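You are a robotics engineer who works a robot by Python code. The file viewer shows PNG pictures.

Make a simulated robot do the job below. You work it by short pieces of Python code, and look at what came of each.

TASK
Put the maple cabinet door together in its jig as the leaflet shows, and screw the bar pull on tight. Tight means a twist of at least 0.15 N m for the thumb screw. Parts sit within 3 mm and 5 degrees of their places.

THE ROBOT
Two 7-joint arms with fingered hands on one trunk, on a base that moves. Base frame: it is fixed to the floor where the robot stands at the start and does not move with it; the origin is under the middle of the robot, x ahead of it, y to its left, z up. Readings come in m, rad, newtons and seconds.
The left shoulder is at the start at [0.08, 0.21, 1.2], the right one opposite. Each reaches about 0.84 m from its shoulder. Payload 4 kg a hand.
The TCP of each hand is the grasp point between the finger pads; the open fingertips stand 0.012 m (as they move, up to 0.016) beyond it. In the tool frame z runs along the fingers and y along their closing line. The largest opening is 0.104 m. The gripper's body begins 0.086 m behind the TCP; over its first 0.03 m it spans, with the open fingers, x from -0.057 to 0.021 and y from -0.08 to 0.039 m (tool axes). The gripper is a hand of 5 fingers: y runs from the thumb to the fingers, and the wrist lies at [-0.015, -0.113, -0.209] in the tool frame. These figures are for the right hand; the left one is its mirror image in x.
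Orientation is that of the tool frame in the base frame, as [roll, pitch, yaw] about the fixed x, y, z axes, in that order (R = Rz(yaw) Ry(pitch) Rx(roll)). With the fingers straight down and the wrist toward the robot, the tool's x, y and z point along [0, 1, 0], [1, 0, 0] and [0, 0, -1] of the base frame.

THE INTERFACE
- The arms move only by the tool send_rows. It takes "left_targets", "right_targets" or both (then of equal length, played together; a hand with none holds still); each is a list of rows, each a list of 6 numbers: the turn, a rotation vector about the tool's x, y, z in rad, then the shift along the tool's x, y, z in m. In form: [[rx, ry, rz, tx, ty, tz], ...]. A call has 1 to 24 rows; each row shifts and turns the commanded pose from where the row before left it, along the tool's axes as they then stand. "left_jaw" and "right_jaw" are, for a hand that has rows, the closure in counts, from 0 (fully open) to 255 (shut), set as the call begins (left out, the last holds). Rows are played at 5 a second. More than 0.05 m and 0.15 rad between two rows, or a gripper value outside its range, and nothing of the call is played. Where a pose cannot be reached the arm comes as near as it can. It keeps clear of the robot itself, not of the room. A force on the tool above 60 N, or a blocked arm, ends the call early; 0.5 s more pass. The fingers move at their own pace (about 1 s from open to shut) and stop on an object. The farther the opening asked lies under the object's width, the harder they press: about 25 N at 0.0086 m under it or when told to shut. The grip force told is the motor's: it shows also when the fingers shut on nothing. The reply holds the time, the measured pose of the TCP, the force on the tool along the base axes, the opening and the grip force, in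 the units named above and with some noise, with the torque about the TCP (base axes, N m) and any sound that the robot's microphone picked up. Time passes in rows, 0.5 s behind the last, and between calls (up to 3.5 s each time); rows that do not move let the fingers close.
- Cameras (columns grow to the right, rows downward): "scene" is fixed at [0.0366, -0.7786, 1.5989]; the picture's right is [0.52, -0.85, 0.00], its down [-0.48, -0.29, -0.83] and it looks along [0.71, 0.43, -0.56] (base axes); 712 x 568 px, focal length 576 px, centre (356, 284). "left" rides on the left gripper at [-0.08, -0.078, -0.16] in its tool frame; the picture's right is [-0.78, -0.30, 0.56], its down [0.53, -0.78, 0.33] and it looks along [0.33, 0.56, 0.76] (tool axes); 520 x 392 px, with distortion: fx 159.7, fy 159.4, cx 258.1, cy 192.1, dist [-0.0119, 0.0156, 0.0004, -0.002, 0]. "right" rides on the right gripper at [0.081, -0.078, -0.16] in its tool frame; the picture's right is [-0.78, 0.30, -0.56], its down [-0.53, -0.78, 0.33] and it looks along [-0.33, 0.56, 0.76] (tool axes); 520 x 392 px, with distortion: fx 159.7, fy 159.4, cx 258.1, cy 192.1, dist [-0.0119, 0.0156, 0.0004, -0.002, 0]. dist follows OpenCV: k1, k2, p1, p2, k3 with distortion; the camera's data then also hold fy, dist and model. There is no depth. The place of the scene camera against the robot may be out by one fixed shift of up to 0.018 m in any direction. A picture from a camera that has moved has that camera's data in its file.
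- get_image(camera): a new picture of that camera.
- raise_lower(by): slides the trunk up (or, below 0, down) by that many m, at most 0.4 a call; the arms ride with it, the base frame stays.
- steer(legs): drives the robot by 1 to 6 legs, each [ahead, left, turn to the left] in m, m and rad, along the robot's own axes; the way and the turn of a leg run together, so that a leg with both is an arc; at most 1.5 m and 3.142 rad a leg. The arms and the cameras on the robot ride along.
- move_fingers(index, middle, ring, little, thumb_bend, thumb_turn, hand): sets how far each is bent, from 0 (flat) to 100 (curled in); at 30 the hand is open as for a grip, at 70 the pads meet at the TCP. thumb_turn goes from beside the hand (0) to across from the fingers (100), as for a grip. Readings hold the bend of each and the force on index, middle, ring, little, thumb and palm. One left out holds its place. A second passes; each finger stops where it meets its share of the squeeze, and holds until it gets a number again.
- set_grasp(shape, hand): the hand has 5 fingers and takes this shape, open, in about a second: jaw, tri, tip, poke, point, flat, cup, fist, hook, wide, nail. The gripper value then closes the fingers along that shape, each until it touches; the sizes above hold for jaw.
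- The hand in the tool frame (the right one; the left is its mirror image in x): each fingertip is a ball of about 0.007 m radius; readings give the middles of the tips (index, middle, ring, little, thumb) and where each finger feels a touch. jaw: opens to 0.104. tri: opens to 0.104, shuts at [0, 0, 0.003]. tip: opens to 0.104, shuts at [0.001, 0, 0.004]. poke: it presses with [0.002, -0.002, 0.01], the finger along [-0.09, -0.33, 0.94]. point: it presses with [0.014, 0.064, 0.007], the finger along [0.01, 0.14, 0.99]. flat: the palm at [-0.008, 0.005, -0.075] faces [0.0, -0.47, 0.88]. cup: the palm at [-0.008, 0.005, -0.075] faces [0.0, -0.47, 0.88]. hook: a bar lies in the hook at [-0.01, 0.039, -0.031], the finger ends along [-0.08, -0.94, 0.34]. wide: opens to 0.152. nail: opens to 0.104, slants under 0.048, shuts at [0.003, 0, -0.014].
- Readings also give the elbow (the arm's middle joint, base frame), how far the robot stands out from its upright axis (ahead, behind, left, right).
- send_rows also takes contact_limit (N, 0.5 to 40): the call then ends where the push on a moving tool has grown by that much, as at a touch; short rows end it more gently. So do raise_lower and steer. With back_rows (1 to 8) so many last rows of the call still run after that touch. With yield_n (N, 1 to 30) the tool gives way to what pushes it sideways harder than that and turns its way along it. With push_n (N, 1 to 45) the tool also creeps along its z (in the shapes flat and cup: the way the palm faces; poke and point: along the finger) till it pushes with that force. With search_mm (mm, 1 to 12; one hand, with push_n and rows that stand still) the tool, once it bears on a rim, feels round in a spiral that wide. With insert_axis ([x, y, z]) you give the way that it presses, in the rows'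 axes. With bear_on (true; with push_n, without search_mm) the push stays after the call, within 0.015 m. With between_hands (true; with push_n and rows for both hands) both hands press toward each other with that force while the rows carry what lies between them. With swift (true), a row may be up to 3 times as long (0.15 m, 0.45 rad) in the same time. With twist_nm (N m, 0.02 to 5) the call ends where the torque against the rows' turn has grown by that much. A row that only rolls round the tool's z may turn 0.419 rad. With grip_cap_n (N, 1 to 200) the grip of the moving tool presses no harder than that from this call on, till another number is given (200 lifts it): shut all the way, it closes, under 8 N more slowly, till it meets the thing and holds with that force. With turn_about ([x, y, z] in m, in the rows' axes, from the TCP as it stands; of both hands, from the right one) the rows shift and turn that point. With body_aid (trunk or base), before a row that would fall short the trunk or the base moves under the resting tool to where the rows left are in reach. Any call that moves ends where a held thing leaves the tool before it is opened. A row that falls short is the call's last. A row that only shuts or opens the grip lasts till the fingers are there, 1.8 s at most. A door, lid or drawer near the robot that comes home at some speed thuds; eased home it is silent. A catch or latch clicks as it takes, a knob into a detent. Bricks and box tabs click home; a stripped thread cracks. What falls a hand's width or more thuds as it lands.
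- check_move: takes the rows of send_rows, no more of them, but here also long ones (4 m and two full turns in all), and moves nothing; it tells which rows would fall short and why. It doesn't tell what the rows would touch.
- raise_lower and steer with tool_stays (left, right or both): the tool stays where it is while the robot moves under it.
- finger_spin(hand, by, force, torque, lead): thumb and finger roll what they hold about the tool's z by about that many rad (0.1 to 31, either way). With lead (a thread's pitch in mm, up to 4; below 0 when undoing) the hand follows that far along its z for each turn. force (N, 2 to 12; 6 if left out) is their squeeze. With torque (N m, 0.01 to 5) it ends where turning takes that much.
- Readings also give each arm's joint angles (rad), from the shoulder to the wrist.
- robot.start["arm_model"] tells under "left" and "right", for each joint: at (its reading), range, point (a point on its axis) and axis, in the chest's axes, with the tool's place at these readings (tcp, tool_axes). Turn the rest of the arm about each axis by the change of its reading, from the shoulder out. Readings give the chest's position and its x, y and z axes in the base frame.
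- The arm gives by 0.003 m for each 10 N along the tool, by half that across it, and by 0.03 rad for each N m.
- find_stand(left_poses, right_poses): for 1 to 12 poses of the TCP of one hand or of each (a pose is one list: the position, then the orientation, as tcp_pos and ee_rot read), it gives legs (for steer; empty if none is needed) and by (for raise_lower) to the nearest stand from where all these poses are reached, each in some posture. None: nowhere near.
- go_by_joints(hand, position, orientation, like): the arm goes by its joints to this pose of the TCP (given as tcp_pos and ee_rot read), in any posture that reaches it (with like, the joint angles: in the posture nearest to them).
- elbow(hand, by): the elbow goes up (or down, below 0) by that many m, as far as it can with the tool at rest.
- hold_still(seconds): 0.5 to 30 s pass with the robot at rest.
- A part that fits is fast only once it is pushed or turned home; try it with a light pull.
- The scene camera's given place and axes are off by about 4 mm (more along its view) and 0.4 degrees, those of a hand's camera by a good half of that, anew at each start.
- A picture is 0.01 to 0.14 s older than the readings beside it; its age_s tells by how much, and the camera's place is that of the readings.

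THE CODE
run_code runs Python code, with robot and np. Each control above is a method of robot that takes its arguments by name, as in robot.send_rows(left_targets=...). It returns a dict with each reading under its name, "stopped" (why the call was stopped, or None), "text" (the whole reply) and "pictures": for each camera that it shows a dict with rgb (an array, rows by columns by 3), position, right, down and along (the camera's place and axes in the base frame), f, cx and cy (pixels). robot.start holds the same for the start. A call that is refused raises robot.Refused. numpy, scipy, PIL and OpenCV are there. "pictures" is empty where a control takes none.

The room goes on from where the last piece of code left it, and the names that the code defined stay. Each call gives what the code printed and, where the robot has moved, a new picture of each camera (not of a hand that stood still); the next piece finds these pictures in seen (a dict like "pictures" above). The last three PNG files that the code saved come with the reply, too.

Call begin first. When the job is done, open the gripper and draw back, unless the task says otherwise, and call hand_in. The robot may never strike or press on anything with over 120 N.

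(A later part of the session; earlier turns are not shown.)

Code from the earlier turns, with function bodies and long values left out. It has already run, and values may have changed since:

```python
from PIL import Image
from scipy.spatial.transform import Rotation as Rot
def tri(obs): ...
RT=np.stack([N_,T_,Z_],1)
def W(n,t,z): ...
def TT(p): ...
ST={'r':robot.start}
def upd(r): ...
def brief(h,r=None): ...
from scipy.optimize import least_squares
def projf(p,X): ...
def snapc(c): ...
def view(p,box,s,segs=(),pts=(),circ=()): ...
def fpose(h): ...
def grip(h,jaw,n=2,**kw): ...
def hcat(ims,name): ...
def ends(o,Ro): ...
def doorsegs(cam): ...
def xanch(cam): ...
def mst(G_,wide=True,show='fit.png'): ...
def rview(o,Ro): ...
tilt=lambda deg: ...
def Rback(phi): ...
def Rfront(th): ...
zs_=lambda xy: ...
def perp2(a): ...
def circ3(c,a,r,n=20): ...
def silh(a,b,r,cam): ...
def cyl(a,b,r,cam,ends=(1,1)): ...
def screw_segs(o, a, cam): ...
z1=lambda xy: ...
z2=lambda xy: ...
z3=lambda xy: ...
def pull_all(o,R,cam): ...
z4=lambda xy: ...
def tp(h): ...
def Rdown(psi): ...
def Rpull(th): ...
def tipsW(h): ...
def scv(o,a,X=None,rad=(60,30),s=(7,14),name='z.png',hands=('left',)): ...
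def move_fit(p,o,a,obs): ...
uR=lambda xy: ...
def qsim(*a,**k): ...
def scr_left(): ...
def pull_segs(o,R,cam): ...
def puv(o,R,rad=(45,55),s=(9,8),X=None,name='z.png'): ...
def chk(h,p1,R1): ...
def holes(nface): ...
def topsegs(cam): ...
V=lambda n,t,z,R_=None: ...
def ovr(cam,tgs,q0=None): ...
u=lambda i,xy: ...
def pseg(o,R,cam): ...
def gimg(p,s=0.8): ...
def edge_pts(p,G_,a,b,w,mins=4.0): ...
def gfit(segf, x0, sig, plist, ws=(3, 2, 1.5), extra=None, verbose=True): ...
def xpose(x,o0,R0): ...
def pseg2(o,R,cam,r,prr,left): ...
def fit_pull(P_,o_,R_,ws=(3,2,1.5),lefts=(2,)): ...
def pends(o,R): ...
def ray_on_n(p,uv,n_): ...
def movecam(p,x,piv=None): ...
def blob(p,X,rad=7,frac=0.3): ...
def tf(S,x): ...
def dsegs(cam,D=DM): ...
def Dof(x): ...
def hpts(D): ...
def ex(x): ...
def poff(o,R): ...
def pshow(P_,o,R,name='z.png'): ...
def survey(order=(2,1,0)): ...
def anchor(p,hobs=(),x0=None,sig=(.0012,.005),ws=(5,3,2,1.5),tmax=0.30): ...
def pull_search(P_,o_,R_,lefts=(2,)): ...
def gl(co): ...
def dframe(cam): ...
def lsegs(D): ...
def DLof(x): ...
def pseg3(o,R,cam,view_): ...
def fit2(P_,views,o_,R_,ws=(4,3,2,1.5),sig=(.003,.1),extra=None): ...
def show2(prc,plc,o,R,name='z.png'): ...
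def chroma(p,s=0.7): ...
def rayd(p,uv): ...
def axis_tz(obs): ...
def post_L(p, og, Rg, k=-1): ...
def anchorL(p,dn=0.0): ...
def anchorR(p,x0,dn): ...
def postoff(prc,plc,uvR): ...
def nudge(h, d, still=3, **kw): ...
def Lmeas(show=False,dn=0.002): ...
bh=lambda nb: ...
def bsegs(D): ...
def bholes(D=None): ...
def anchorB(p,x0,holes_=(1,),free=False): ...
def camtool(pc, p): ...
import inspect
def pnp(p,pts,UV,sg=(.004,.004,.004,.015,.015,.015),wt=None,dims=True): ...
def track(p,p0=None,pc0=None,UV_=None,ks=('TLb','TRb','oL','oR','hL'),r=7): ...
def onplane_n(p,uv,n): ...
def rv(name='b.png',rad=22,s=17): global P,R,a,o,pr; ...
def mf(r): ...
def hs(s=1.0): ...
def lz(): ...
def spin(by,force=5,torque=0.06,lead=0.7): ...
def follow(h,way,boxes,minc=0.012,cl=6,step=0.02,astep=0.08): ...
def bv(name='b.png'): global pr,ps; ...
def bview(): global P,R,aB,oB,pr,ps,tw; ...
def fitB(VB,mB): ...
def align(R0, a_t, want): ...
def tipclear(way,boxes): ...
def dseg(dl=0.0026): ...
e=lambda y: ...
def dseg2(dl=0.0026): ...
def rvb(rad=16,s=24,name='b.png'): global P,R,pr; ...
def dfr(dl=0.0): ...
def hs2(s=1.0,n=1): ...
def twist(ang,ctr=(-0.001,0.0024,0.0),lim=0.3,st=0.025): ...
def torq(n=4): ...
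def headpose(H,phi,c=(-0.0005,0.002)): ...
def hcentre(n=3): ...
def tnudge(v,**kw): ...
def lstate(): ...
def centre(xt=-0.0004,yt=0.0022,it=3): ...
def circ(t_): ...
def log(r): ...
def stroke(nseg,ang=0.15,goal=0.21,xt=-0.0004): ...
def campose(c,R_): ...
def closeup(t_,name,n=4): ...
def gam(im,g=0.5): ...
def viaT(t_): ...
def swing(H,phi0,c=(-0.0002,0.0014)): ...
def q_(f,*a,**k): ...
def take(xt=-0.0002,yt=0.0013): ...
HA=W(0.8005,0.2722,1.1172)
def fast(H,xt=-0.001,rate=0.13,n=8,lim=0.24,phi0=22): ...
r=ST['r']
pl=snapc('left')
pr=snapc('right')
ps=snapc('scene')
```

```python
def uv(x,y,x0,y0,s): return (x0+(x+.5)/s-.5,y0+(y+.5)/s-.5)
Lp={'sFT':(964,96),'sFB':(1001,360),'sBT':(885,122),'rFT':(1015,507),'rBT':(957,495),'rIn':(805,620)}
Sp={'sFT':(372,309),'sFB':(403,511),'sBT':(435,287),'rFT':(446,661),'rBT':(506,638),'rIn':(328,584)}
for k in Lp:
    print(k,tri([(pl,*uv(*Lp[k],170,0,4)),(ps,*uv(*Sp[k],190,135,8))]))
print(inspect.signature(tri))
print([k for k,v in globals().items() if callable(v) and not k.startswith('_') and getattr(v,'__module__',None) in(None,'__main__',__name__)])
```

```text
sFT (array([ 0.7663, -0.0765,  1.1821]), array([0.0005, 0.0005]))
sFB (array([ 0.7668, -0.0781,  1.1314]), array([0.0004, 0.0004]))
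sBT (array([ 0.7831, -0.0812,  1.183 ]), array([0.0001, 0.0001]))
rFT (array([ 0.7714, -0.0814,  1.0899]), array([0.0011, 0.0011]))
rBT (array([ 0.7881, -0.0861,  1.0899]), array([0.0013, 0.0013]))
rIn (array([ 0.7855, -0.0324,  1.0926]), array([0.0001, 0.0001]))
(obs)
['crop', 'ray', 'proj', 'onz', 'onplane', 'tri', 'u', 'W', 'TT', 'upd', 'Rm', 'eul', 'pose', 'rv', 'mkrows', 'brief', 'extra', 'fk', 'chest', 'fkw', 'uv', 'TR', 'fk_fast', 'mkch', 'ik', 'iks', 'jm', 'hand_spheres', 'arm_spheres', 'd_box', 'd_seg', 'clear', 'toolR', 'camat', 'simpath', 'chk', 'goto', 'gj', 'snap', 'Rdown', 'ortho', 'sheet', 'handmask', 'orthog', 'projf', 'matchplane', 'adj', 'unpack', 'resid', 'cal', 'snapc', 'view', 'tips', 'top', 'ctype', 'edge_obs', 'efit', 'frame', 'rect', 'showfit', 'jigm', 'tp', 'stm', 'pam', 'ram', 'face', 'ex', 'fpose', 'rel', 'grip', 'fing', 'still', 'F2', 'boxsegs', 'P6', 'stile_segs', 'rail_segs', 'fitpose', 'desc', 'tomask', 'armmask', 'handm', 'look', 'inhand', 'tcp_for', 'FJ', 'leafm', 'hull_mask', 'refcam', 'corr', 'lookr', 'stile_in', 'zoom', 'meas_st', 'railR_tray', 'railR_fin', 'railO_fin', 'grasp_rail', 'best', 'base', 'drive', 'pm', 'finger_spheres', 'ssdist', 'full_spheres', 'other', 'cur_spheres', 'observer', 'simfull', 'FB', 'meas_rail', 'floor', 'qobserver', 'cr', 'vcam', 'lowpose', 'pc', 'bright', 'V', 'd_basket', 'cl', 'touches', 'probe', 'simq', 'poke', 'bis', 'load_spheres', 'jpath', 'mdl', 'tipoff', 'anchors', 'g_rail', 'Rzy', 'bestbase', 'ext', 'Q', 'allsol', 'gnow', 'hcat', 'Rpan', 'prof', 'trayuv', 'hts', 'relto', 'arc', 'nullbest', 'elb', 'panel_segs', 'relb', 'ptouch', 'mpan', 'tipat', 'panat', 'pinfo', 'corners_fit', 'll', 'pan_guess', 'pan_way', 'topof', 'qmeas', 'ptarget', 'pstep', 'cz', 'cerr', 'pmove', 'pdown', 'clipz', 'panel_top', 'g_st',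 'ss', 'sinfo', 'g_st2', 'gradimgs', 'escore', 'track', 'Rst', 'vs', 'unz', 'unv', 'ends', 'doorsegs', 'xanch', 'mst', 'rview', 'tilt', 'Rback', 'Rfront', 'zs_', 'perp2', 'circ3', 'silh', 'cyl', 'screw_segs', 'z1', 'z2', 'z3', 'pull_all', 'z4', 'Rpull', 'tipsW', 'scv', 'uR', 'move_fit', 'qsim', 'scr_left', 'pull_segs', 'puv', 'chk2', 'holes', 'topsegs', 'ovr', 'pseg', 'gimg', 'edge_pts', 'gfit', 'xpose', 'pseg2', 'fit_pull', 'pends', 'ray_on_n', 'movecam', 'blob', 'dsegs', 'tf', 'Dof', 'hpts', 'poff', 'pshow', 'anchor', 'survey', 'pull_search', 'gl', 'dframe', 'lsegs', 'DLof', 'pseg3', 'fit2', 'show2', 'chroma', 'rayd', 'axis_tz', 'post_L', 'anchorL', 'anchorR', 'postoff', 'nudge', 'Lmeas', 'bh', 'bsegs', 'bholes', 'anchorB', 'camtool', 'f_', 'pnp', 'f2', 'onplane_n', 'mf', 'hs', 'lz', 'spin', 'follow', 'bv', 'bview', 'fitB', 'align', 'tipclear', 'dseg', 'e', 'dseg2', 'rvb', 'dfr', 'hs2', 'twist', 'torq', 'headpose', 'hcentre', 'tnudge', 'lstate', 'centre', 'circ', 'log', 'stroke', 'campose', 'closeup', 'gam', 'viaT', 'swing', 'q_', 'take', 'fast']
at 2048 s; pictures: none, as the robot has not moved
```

```python
for k in Lp:
    X,e_=tri([(pl,*uv(*Lp[k],170,0,4)),(ps,*uv(*Sp[k],190,135,8))]); print(k,np.round(TT(X),4),e_)
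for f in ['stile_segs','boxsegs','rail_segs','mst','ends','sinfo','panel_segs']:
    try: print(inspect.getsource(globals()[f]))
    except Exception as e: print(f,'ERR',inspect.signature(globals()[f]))
for k in ['SD','RD','PD','SL','LR']:
    print(k,globals().get(k))
```

```text
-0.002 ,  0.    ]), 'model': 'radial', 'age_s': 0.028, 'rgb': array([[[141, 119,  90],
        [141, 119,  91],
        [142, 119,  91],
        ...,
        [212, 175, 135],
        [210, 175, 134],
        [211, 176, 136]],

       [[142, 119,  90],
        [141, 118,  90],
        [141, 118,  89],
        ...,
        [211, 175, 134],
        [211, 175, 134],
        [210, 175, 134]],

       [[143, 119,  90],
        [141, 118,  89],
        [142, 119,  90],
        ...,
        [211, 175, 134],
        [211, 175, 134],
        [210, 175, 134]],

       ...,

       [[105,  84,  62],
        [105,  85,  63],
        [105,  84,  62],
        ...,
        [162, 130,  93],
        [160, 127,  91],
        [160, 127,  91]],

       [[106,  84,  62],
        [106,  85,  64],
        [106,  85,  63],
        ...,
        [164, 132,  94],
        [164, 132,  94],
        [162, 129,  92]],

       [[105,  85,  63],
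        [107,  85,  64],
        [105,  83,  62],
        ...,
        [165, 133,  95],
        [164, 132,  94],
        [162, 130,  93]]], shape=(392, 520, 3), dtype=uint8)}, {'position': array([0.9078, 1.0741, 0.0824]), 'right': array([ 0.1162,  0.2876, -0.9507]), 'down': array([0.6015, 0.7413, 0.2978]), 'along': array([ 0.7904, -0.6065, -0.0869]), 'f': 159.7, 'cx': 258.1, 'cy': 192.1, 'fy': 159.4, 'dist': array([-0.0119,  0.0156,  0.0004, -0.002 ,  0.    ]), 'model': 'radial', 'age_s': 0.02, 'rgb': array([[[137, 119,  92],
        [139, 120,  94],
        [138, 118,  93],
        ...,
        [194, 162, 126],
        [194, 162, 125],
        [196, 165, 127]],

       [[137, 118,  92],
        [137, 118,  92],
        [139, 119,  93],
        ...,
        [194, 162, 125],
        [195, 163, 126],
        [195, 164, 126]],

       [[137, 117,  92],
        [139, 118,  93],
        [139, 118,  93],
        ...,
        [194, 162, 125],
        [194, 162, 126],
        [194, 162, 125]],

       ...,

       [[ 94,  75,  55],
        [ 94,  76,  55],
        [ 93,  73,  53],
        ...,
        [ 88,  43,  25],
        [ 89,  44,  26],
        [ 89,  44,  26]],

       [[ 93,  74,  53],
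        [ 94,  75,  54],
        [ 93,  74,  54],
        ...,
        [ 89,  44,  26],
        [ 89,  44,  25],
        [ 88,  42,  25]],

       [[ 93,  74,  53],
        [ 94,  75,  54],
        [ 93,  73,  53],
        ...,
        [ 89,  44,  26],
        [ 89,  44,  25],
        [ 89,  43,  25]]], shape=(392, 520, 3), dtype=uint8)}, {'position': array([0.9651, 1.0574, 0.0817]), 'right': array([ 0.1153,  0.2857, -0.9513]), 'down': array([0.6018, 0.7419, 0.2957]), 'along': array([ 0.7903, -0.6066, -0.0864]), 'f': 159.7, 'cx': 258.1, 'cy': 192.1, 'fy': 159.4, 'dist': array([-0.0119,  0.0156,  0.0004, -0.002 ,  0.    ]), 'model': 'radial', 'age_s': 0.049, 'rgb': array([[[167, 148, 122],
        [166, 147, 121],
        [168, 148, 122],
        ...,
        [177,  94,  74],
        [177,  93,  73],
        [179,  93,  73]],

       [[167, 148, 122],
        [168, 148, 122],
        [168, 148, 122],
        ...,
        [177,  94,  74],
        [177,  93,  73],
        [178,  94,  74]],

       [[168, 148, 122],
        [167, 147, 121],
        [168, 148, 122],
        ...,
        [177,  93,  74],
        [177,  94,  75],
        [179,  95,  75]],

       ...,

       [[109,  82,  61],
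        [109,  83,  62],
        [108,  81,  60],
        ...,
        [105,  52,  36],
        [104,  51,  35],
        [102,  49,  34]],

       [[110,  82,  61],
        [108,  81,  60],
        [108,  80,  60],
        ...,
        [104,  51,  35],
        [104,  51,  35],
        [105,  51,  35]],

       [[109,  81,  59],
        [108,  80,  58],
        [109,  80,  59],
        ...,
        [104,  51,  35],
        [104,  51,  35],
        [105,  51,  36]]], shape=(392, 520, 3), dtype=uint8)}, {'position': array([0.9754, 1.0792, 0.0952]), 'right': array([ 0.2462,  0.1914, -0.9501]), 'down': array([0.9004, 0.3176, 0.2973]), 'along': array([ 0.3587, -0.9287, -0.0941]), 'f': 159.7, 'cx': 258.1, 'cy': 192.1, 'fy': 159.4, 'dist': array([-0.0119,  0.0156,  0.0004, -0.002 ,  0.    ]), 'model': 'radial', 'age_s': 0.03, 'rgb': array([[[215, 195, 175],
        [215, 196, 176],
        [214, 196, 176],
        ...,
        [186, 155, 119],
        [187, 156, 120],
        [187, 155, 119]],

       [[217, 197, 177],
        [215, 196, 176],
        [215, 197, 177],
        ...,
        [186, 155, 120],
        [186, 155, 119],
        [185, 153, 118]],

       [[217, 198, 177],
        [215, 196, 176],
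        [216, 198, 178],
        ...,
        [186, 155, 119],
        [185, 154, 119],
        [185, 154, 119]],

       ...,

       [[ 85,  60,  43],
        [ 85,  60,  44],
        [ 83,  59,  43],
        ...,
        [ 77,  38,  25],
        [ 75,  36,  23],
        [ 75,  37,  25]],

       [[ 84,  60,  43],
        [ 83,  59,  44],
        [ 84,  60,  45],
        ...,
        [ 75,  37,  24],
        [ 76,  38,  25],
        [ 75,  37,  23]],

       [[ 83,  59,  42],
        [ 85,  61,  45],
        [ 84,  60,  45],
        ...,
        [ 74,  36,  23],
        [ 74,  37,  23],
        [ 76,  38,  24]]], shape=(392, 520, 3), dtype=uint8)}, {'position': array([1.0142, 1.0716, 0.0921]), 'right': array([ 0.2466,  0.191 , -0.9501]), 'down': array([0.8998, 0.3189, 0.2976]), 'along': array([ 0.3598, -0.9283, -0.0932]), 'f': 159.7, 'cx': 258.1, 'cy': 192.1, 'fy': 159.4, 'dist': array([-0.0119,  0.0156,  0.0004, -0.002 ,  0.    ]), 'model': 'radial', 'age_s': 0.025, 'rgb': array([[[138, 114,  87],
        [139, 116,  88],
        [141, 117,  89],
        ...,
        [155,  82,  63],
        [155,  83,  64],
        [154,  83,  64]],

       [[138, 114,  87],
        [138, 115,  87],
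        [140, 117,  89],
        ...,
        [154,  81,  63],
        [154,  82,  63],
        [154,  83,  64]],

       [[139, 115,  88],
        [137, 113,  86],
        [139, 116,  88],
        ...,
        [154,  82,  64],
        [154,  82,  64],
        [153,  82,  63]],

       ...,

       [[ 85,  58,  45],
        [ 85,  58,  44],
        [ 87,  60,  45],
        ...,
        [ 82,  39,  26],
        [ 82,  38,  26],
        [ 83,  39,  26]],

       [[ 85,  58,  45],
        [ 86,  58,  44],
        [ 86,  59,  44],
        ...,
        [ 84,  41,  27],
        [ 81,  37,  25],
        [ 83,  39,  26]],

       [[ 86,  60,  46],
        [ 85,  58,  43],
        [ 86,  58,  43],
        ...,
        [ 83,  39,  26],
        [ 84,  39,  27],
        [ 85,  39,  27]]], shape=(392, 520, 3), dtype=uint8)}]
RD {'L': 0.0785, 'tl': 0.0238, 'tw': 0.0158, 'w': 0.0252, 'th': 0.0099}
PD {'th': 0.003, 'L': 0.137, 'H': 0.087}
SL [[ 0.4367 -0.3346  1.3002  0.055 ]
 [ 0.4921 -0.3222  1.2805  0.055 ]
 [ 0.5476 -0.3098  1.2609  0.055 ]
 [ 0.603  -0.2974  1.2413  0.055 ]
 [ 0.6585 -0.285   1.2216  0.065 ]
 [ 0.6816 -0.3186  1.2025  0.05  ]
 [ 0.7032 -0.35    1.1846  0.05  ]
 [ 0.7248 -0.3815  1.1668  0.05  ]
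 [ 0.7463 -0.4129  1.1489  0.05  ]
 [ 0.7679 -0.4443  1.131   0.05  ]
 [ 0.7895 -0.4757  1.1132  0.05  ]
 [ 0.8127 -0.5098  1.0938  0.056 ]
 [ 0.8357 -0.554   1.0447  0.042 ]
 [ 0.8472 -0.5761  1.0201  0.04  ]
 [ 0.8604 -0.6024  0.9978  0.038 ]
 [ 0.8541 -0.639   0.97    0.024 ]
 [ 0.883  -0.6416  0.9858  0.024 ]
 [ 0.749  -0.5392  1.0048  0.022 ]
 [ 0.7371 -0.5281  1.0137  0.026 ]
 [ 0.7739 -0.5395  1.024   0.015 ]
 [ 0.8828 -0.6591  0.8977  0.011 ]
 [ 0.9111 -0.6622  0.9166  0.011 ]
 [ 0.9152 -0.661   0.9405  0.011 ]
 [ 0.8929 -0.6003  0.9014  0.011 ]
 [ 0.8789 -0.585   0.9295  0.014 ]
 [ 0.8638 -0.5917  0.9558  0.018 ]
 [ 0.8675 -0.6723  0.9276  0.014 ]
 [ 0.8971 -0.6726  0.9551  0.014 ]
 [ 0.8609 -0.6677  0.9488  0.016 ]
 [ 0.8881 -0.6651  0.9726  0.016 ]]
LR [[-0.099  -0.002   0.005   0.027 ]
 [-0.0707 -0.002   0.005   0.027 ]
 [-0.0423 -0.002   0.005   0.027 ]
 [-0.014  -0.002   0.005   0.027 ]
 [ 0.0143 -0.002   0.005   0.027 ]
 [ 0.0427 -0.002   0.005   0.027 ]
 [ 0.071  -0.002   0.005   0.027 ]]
at 2048 s; pictures: none, as the robot has not moved
```

```python
for k in Lp:
    X,e_=tri([(pl,*uv(*Lp[k],170,0,4)),(ps,*uv(*Sp[k],190,135,8))]); print(k,np.round(TT(X),4),e_)
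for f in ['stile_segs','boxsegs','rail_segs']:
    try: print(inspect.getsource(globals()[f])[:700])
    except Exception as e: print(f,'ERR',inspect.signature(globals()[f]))
```

```text
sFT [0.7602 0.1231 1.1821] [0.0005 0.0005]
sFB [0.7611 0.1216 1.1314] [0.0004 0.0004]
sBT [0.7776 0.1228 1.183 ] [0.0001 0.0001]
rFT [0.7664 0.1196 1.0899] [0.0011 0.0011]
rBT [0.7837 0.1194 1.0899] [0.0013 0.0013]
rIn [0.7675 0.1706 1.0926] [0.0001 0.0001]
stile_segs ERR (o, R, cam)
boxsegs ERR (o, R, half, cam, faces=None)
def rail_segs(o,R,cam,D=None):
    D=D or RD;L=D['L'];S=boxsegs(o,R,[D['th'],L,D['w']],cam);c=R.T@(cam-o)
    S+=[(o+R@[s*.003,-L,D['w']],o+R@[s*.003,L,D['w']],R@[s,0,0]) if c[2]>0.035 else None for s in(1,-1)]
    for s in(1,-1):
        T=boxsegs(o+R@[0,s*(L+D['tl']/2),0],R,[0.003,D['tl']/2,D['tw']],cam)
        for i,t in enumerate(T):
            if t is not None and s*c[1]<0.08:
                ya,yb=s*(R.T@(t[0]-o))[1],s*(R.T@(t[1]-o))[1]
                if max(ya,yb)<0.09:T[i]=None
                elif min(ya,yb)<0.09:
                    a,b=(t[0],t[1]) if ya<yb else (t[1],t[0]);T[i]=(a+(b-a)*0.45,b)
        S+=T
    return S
at 2048 s; pictures: none, as the robot has not moved
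```

```python
SH=np.array([0.0096,0.180,0.0261])   # half sizes of the stile in n,t,z
SC0=np.array([0.7763,0.3111,1.1157])
def spt(x,v): return W(*(SC0+x[:3]+Rot.from_rotvec(x[3:6]).as_matrix()@np.array(v)))
hzz=1.1186-SC0[2]
obsS=[(pl,uv(964,96,170,0,4),(-SH[0],-SH[1],SH[2])),(pl,uv(1001,360,170,0,4),(-SH[0],-SH[1],-SH[2])),(pl,uv(885,122,170,0,4),(SH[0],-SH[1],SH[2])),
      (ps,uv(372,309,190,135,8),(-SH[0],-SH[1],SH[2])),(ps,uv(403,511,190,135,8),(-SH[0],-SH[1],-SH[2])),(ps,uv(435,287,190,135,8),(SH[0],-SH[1],SH[2])),(ps,uv(469,485,190,135,8),(SH[0],-SH[1],-SH[2])),
      (pr,uv(323,313,0,20,4),(SH[0],SH[1],-SH[2])),(pr,uv(1250,1272,0,20,4),(SH[0],-SH[1],SH[2])),(pr,uv(1287,1106,0,20,4),(SH[0],-SH[1],-SH[2])),(pr,uv(755,778,0,20,4),(SH[0]+0.0145,0.0382,hzz)),(pr,uv(975,960,0,20,4),(SH[0]+0.0145,-0.0382,hzz))]
s=least_squares(lambda x: np.concatenate([(projf(p,spt(x,v))[0]-np.array(u_))/(0.6 if p is ps else 1.5) for p,u_,v in obsS]),np.zeros(6),x_scale=[.001]*3+[.01]*3); xS=s.x
print(np.round(xS[:3]*1000,1),np.round(np.degrees(xS[3:]),1),np.round(s.fun,1))
for nm,v in(('left bottom',(0,SH[1],-SH[2])),('right bottom',(0,-SH[1],-SH[2])),('A',(SH[0]+0.01,-0.0382,hzz)),('bar',(-SH[0]-0.032,0,hzz))): print(nm,np.round(TT(spt(xS,v)),4))
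for nm,u_ in(('Lrail top inner',(545,478)),('Lrail bot outer',(755,165)),('Lrail bot inner',(860,268)),('bst top left',(770,160))):
    print(nm,np.round(TT(onplane_n(pr,uv(*u_,0,20,4),0.788)),4))
def stsegs(x): 
    C_=[(a_,b_,c_) for a_ in(-1,1) for b_ in(-1,1) for c_ in(-1,1)]
    return [(spt(x,SH*np.array(p_)),spt(x,SH*np.array(q))) for p_ in C_ for q in C_ if p_<q and sum(i!=j for i,j in zip(p_,q))==1]
Image.fromarray(view(pl,(170,0,520,330),4,segs=stsegs(xS)+dfr(0))).save('a.png')
Image.fromarray(view(pr,(0,20,380,360),4,segs=stsegs(xS)+[(W(0.786,t_,0.9),W(0.786,t_,1.0895)) for t_ in(0.4911,0.4395)]+[(W(0.786,0.131,z_),W(0.786,0.4911,z_)) for z_ in(0.9325,1.0895)])).save('b.png')
```

```text
[-4.2 -8.9 33.8] [-2.4 -2.5 -0.7] [ 0.1 -0.9 -0.2  0.2 -1.1  0.1 -1.2  0.1  0.3  1.   0.2 -0.7  0.6  0.8 -0.   0.1 -0.2  0.7 -0.3 -0.7 -0.4  0.4  1.2 -0.4]
left bottom [0.7755 0.4809 1.1159]
right bottom [0.771  0.1213 1.131 ]
A [0.7911 0.264  1.1548]
bar [0.7304 0.3028 1.1505]
Lrail top inner [0.788  0.4268 1.1173]
Lrail bot outer [0.788  0.4834 0.9637]
Lrail bot inner [0.788  0.4354 0.9633]
bst top left [0.788  0.4836 0.9548]
at 2048 s; pictures: a.png, b.png
```

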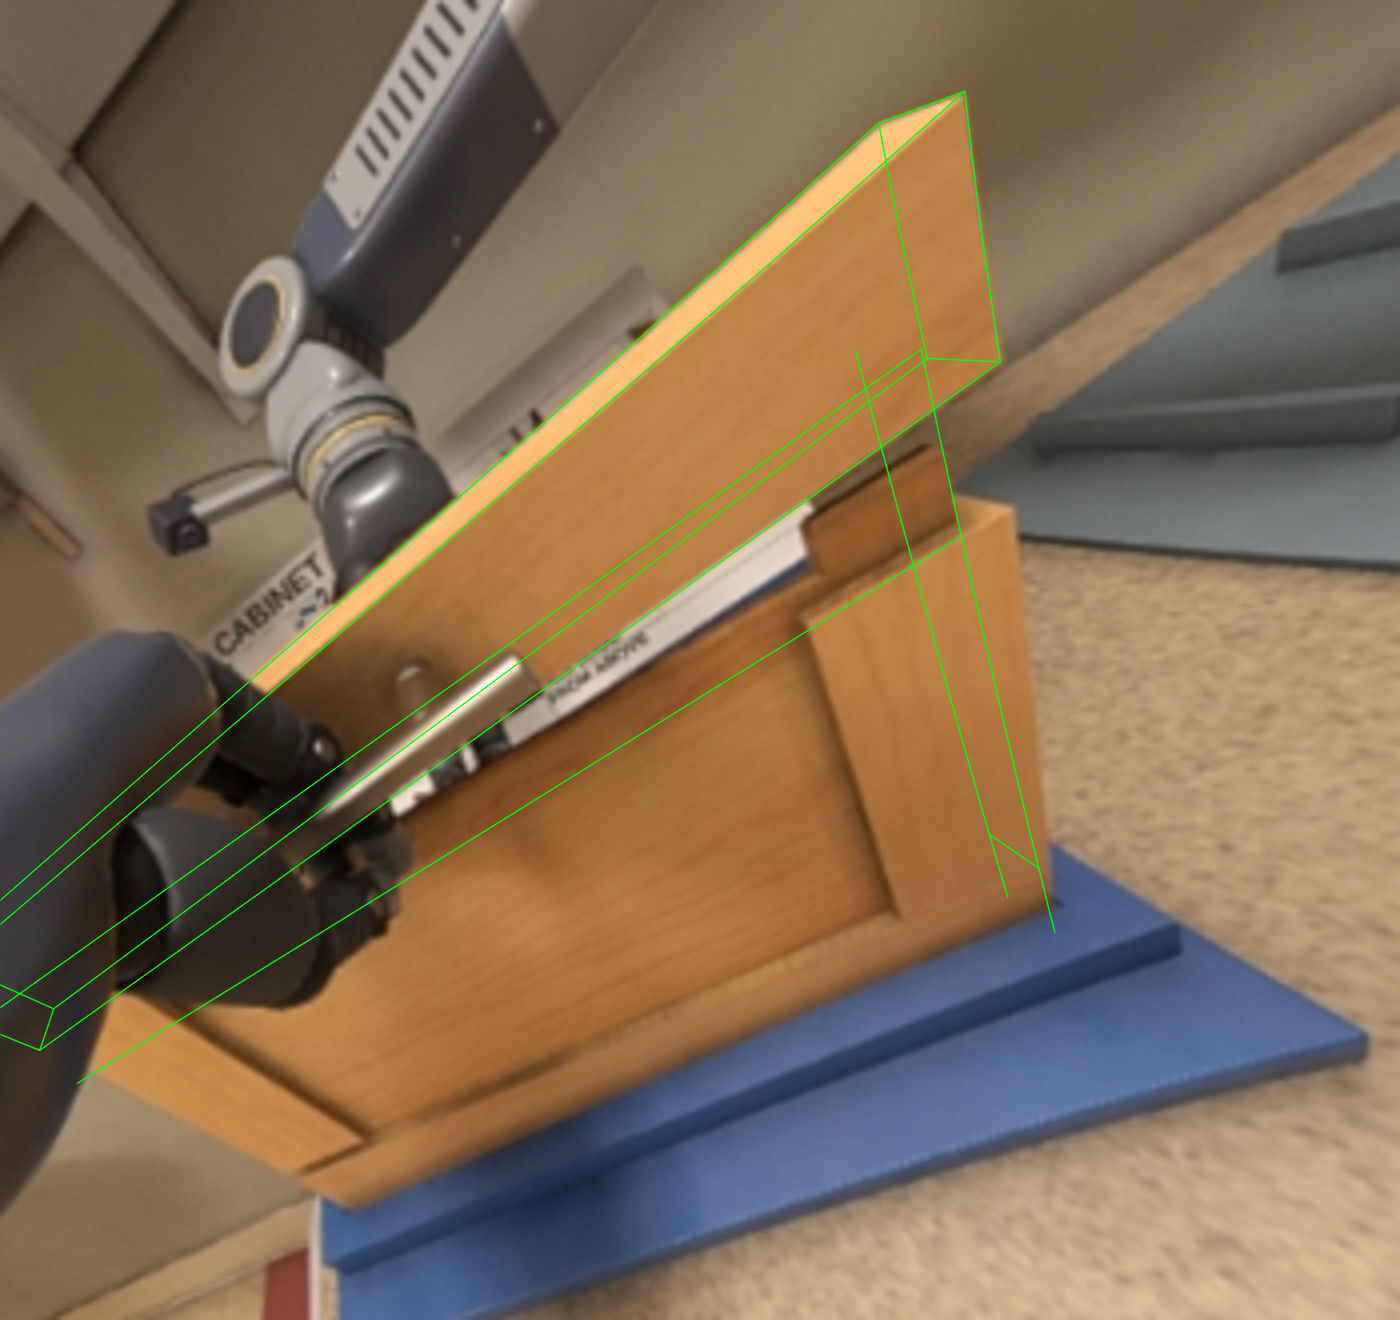

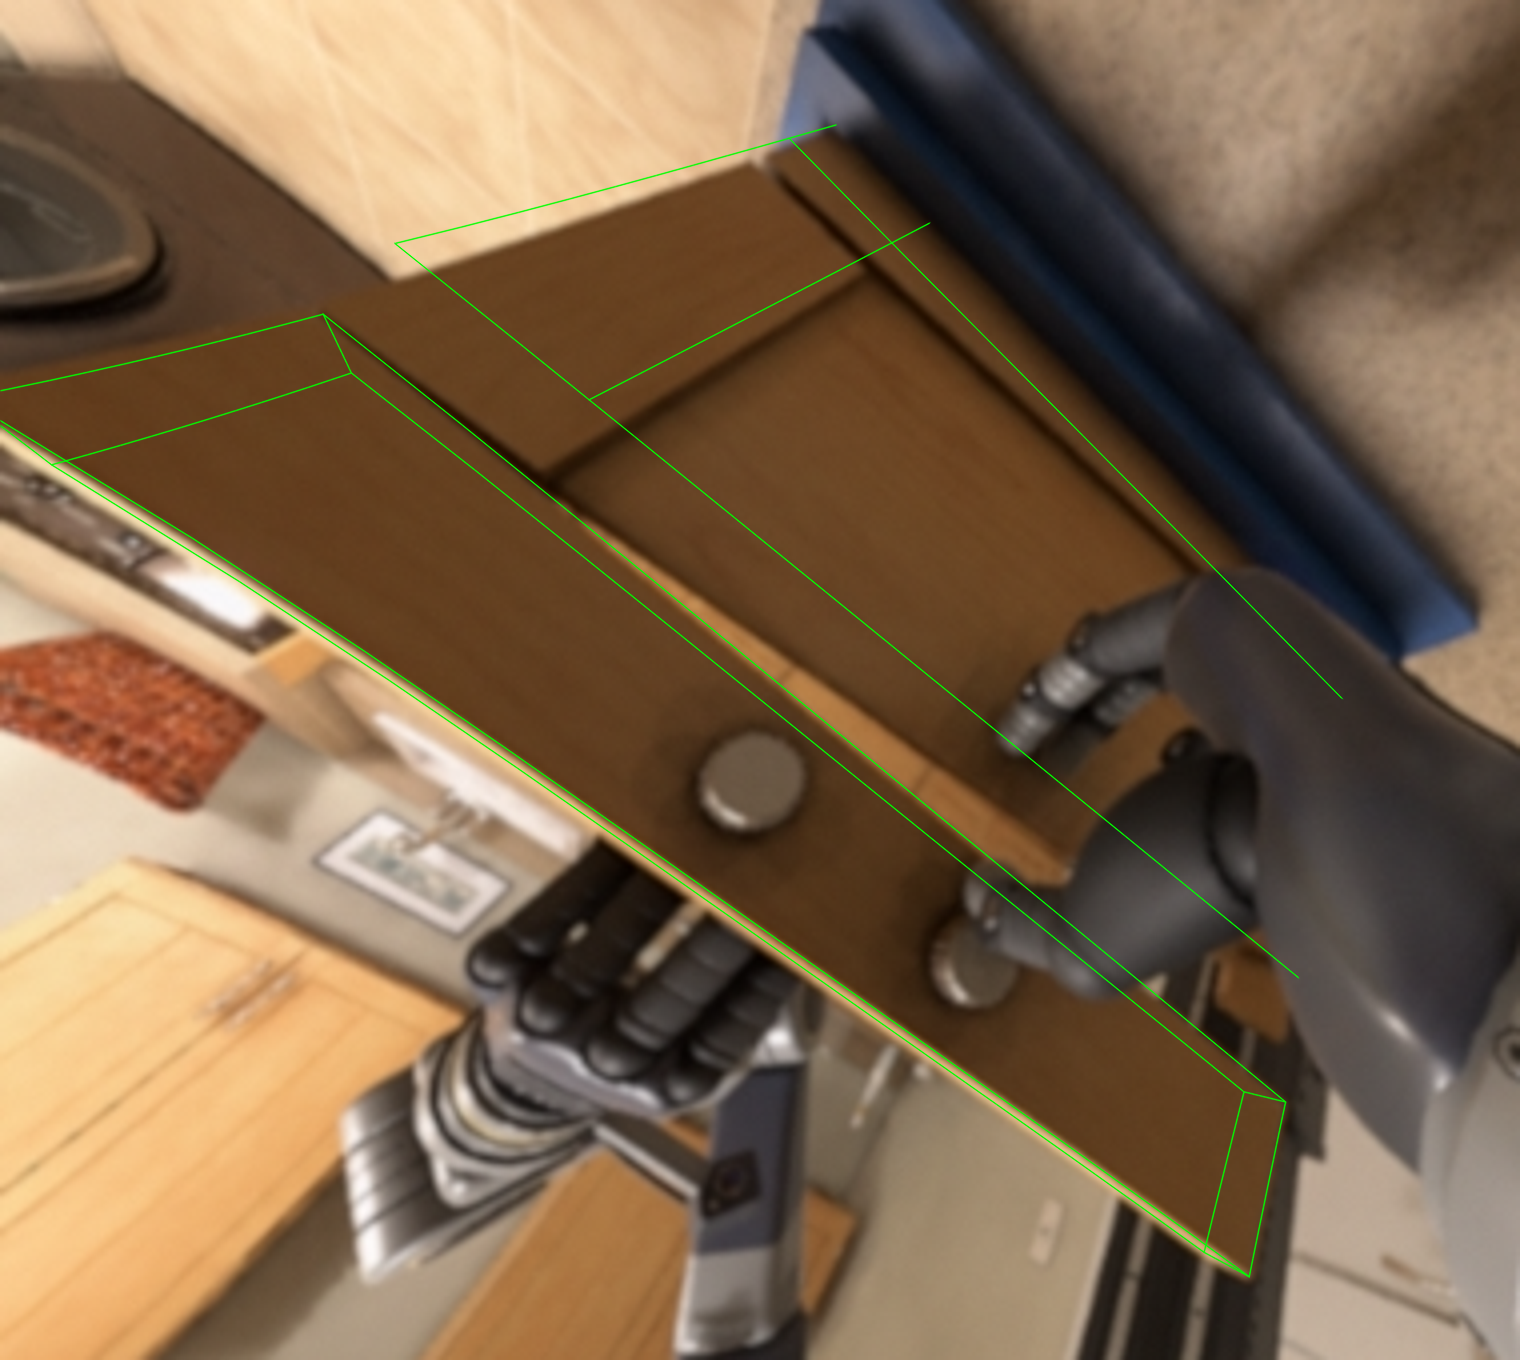

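```python
def both(dL,dR,n=4,still=1,**kw):
    rows={}
    for h,d in(('left',dL),('right',dR)):
        v=fpose(h)[1].T@(RT@np.array(d,float)); rows[h+'_targets']=[[0,0,0]+list(map(float,v/n))]*n+[[0.]*6]*still
    r=upd(robot.send_rows(**rows,**kw))
    if r['stopped']: print('  stop',r['stopped'])
    return r
def st2():
    r=upd(robot.hold_still(seconds=0.6)); m=mf(r); f=lambda h:[None if t_ is None else np.round(np.array(t_)*1000).astype(int).tolist() for t_ in (r.get(h+'_touch') or [])]
    print('  FL',m['left'],'FR',m['right'],'Lff',r['left_finger forces'],[x for x in f('left') if x],'Rff',r['right_finger forces'],[x for x in f('right') if x])
    for l in r['text'].split('\n'):
        if 'sound' in l or 'hear' in l: print('   ',l)
    return r
def pics3():
    global pl,pr,ps
    pl=snapc('left'); pr=snapc('right'); ps=snapc('scene')
    Image.fromarray(view(pl,(170,0,520,330),4,segs=dfr(0))).save('a.png')
    Image.fromarray(view(pr,(0,20,380,360),4,segs=[(W(0.786,t_,0.9),W(0.786,t_,1.0895)) for t_ in(0.4911,0.4395)]+[(W(0.786,0.131,z_),W(0.786,0.4911,z_)) for z_ in(0.9325,1.0895)])).save('b.png')
    hcat([view(ps,(190,135,290,235),8),view(ps,(190,135,290,235),8,segs=dfr(0))],'c.png')
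for k in range(3):
    r=both([0.0005,0.0025,-0.0025],[0,0.0025,-0.0025]); r=st2()
pics3()
```

```text
FL [-3.56  0.27  0.25] FR [ 3.36  2.56 -6.85] Lff [3.0, 6.5, 0.0, 0.0, 0.0, 0.0] [[-11, 13, -27], [9, 42, -27]] Rff [0.0, 0.1, 0.0, 0.0, 7.5, 0.1] [[-2, -32, 8]]
  FL [-4.19  1.16  0.44] FR [ 3.71  1.58 -6.46] Lff [2.8, 6.4, 0.0, 0.0, 0.0, 0.0] [[-11, 13, -26], [8, 42, -27]] Rff [0.0, 0.0, 0.0, 0.0, 7.2, 0.1] [[-2, -30, 8]]
  FL [-4.23  1.36 -0.72] FR [ 4.21  1.19 -6.47] Lff [2.4, 6.7, 0.0, 0.0, 0.0, 0.0] [[-11, 13, -27], [8, 42, -27]] Rff [0.0, 0.0, 0.0, 0.0, 7.1, 0.1] [[-2, -31, 9]]
at 2054 s; pictures: scene, right, left, a.png, b.png, c.png
```

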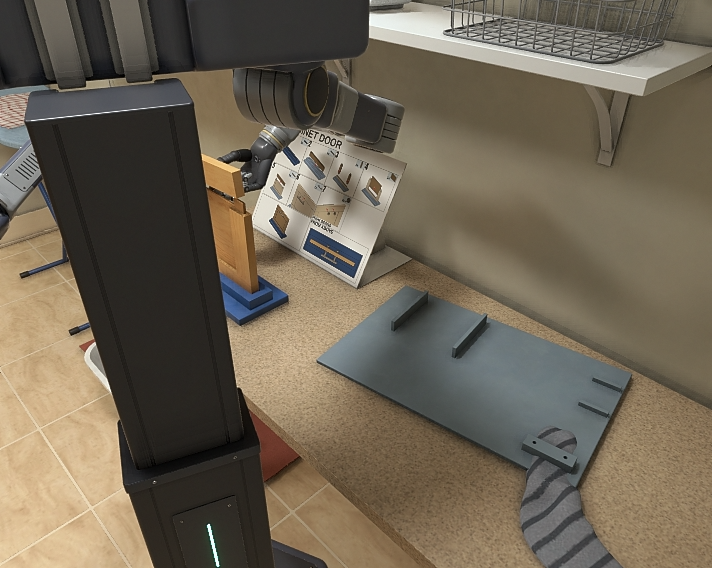

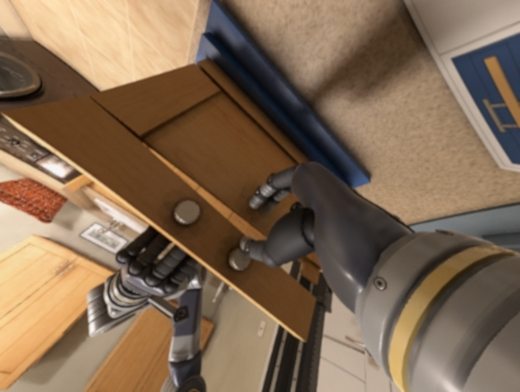

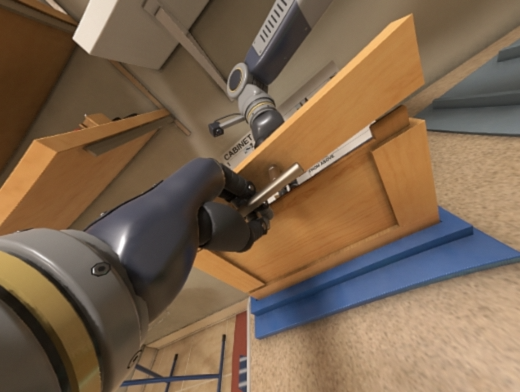

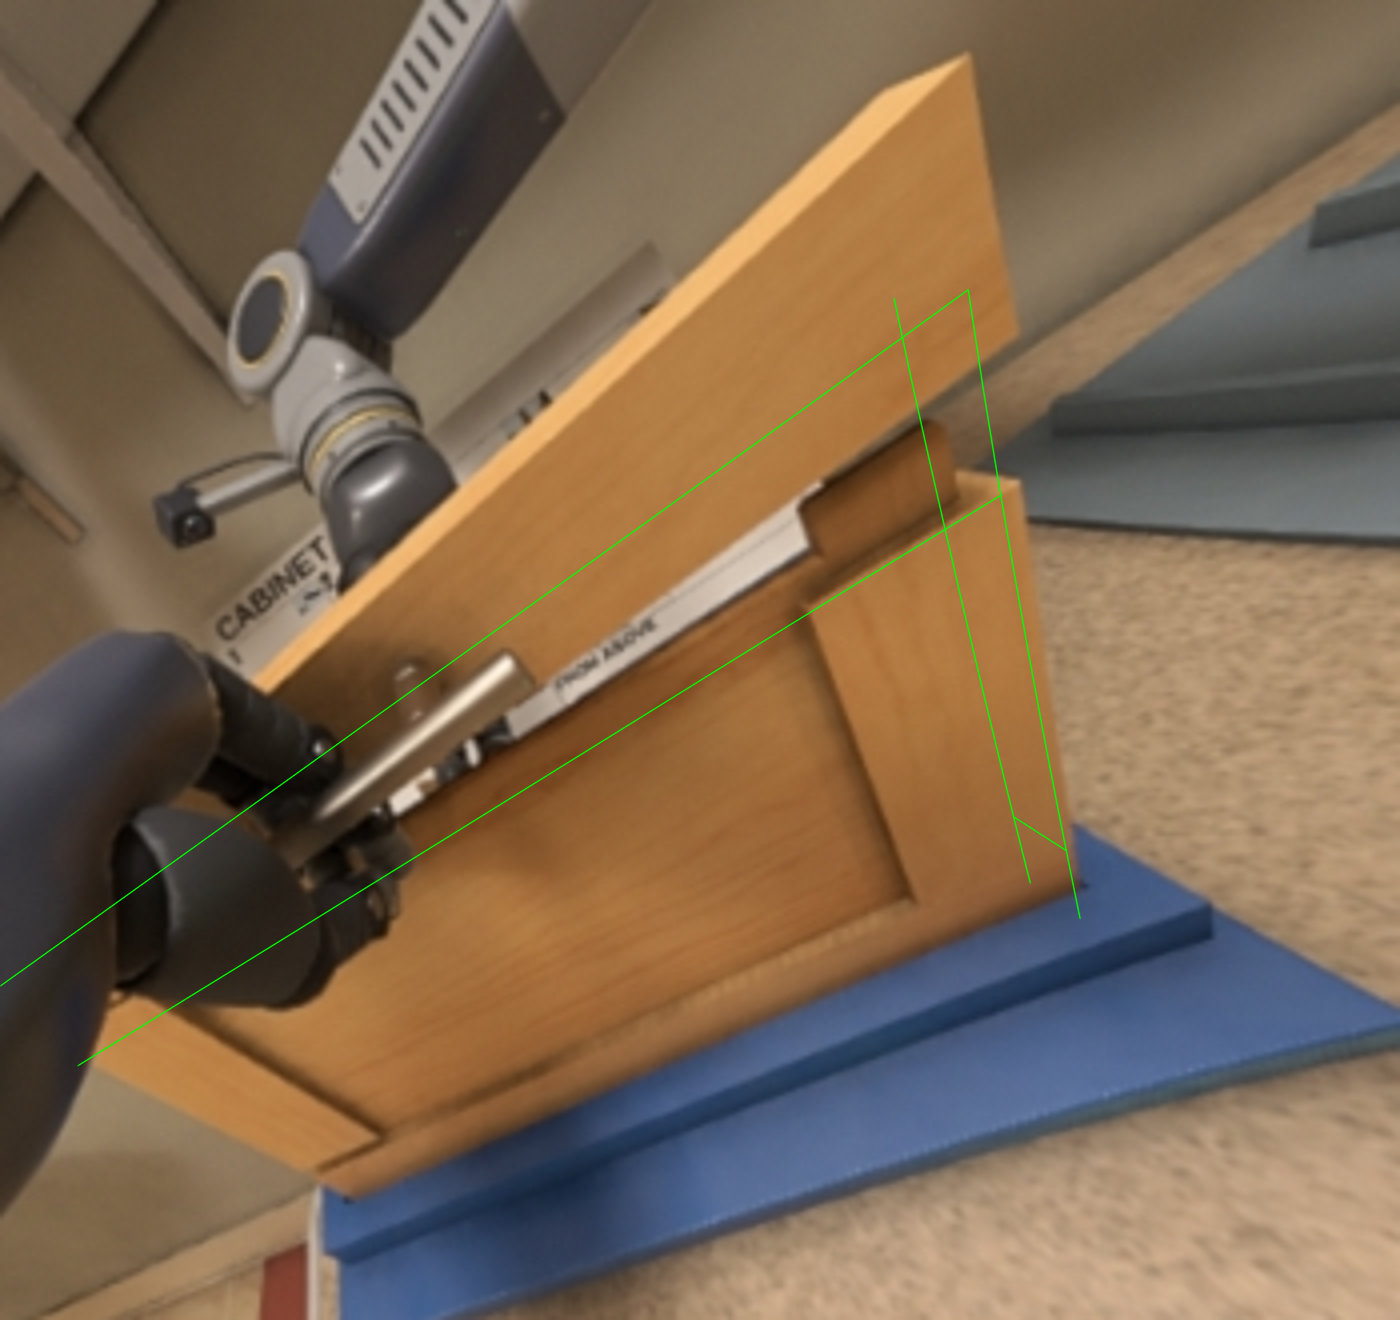

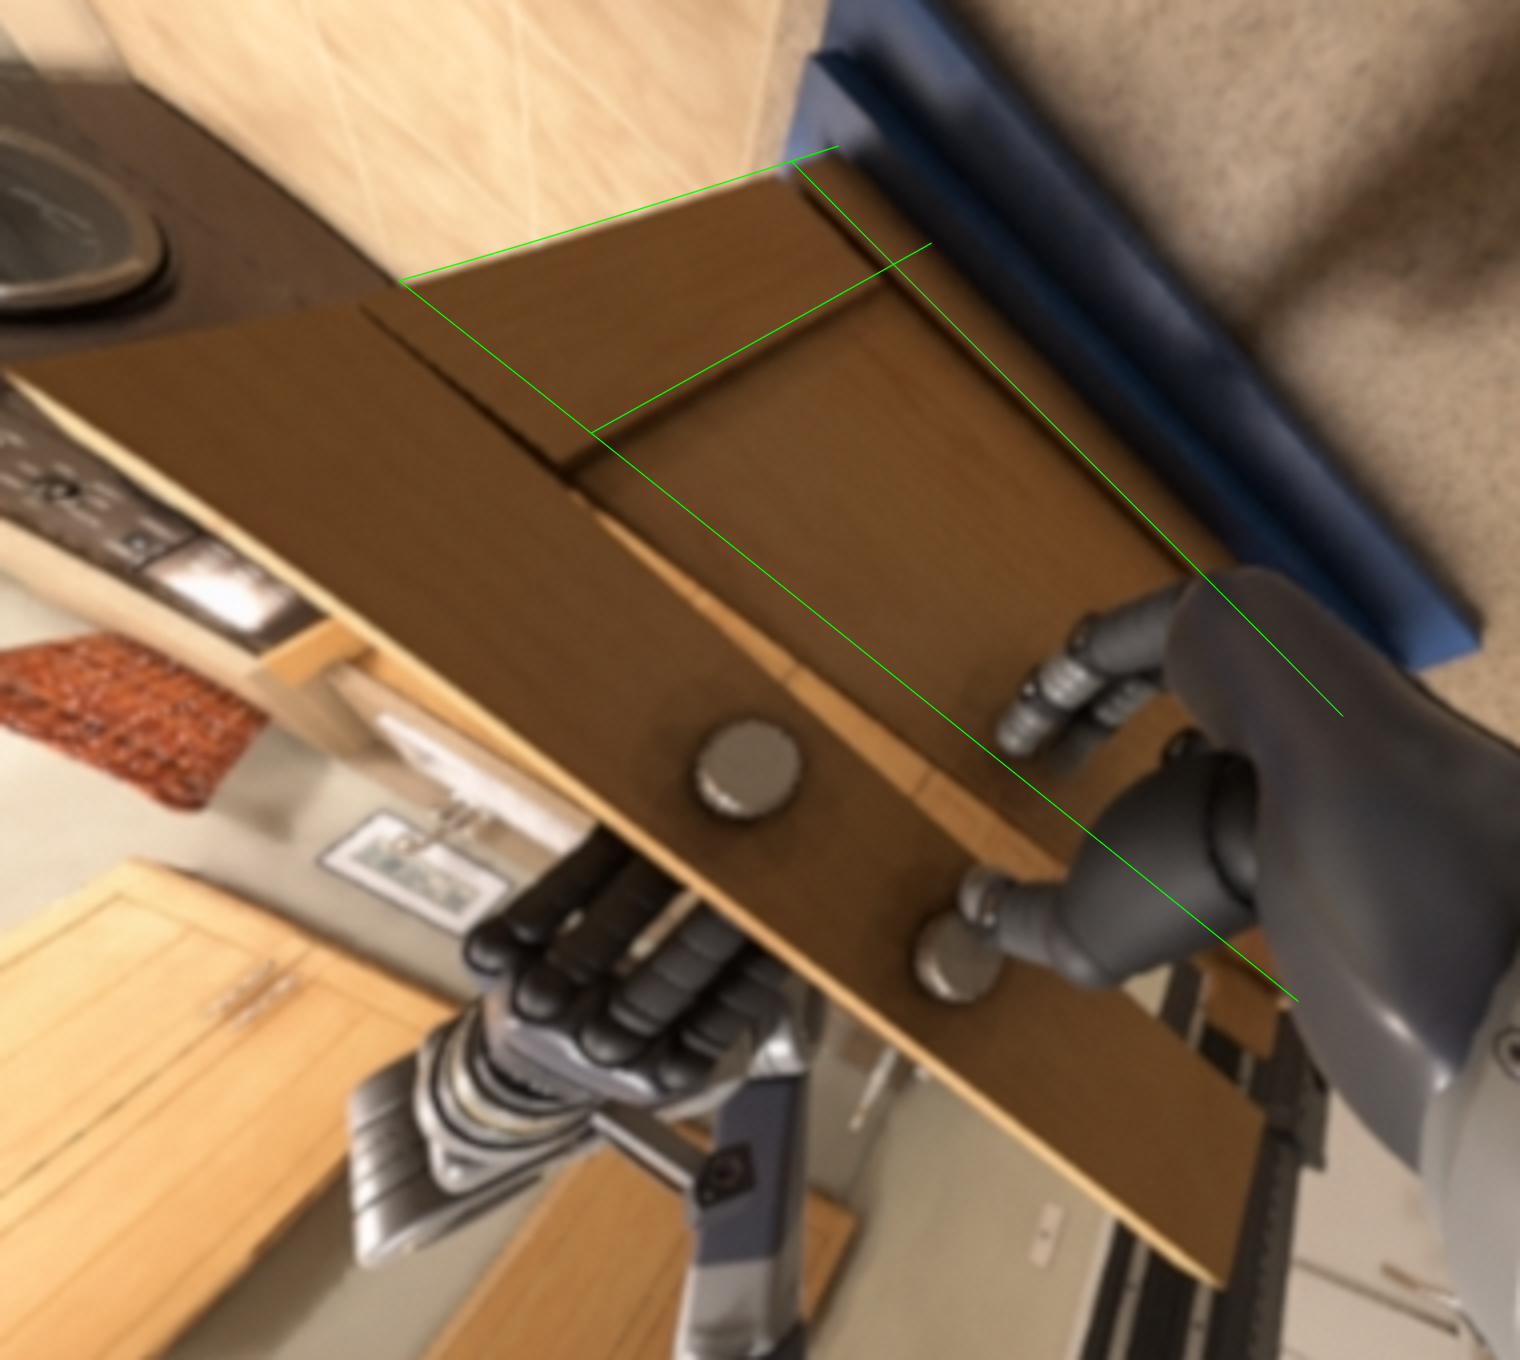

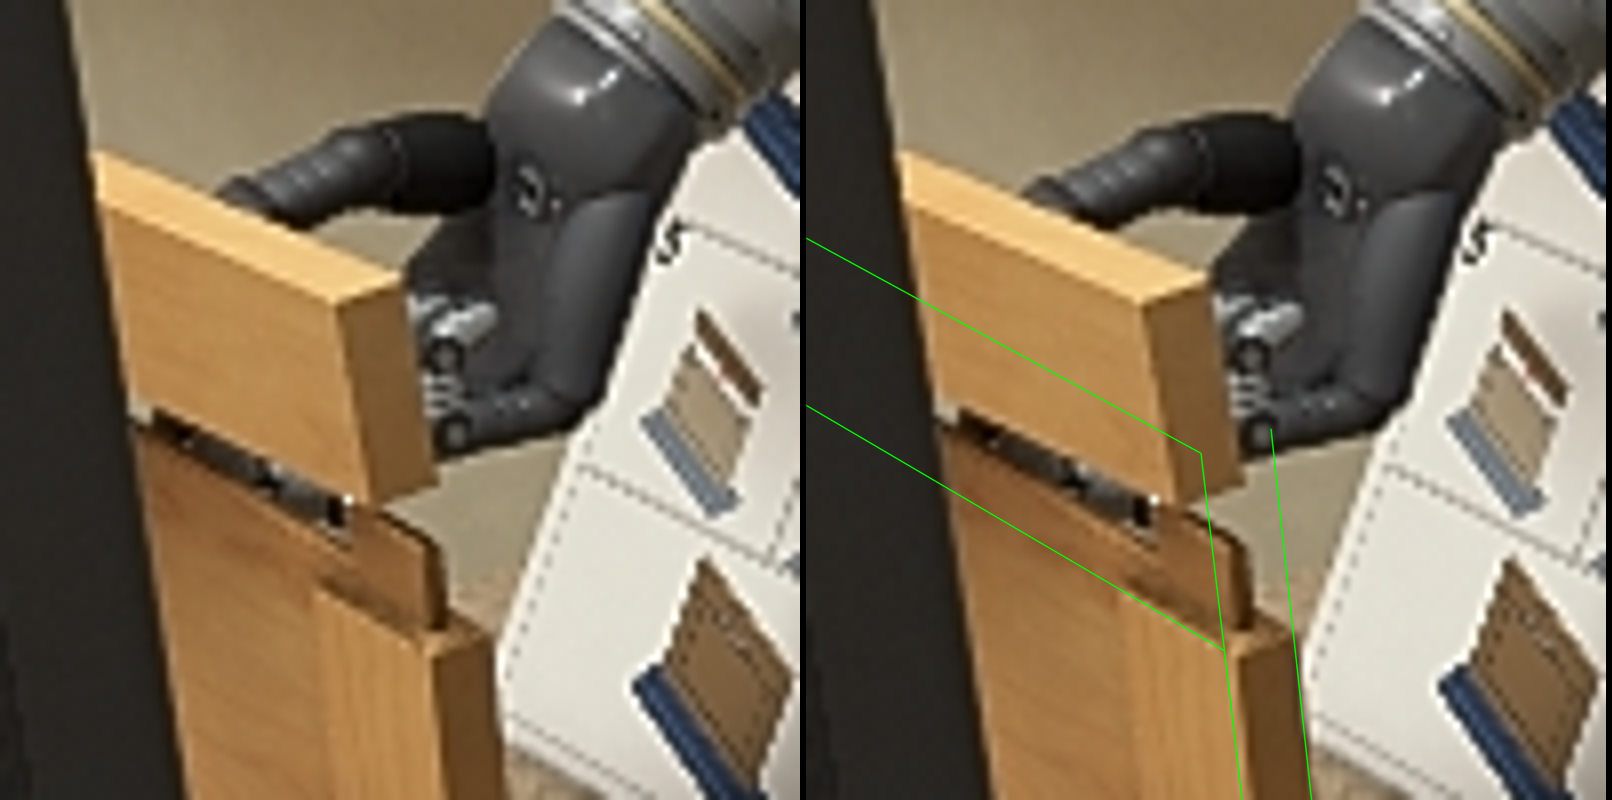

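```python
for k in range(3):
    r=both([0.0,0.002,-0.0022],[-0.0005,0.002,-0.0022]); r=st2()
    if mf(r)['right'][2]>-3.5: break
pics3()
```

```text
FL [-4.63  1.22 -0.57] FR [ 4.17  1.88 -5.69] Lff [2.0, 6.7, 0.0, 0.0, 0.0, 0.2] [[-11, 13, -26], [8, 42, -27]] Rff [0.0, 0.0, 0.0, 0.1, 7.4, 0.0] [[-1, -30, 8]]
  FL [-5.23  0.36  0.9 ] FR [ 4.82  0.98 -5.62] Lff [1.7, 6.8, 0.2, 0.0, 0.0, 0.1] [[-11, 13, -28], [7, 42, -27]] Rff [0.0, 0.0, 0.0, 0.0, 7.1, 0.0] [[-1, -32, 9]]
  FL [-5.54 -0.74  2.38] FR [ 4.46 -0.   -4.64] Lff [1.5, 7.0, 0.2, 0.0, 0.0, 0.1] [[-10, 12, -28], [6, 42, -27]] Rff [0.0, 0.1, 0.0, 0.0, 6.3, 0.0] [[-1, -31, 9]]
at 2059 s; pictures: scene, right, left, a.png, b.png, c.png
```

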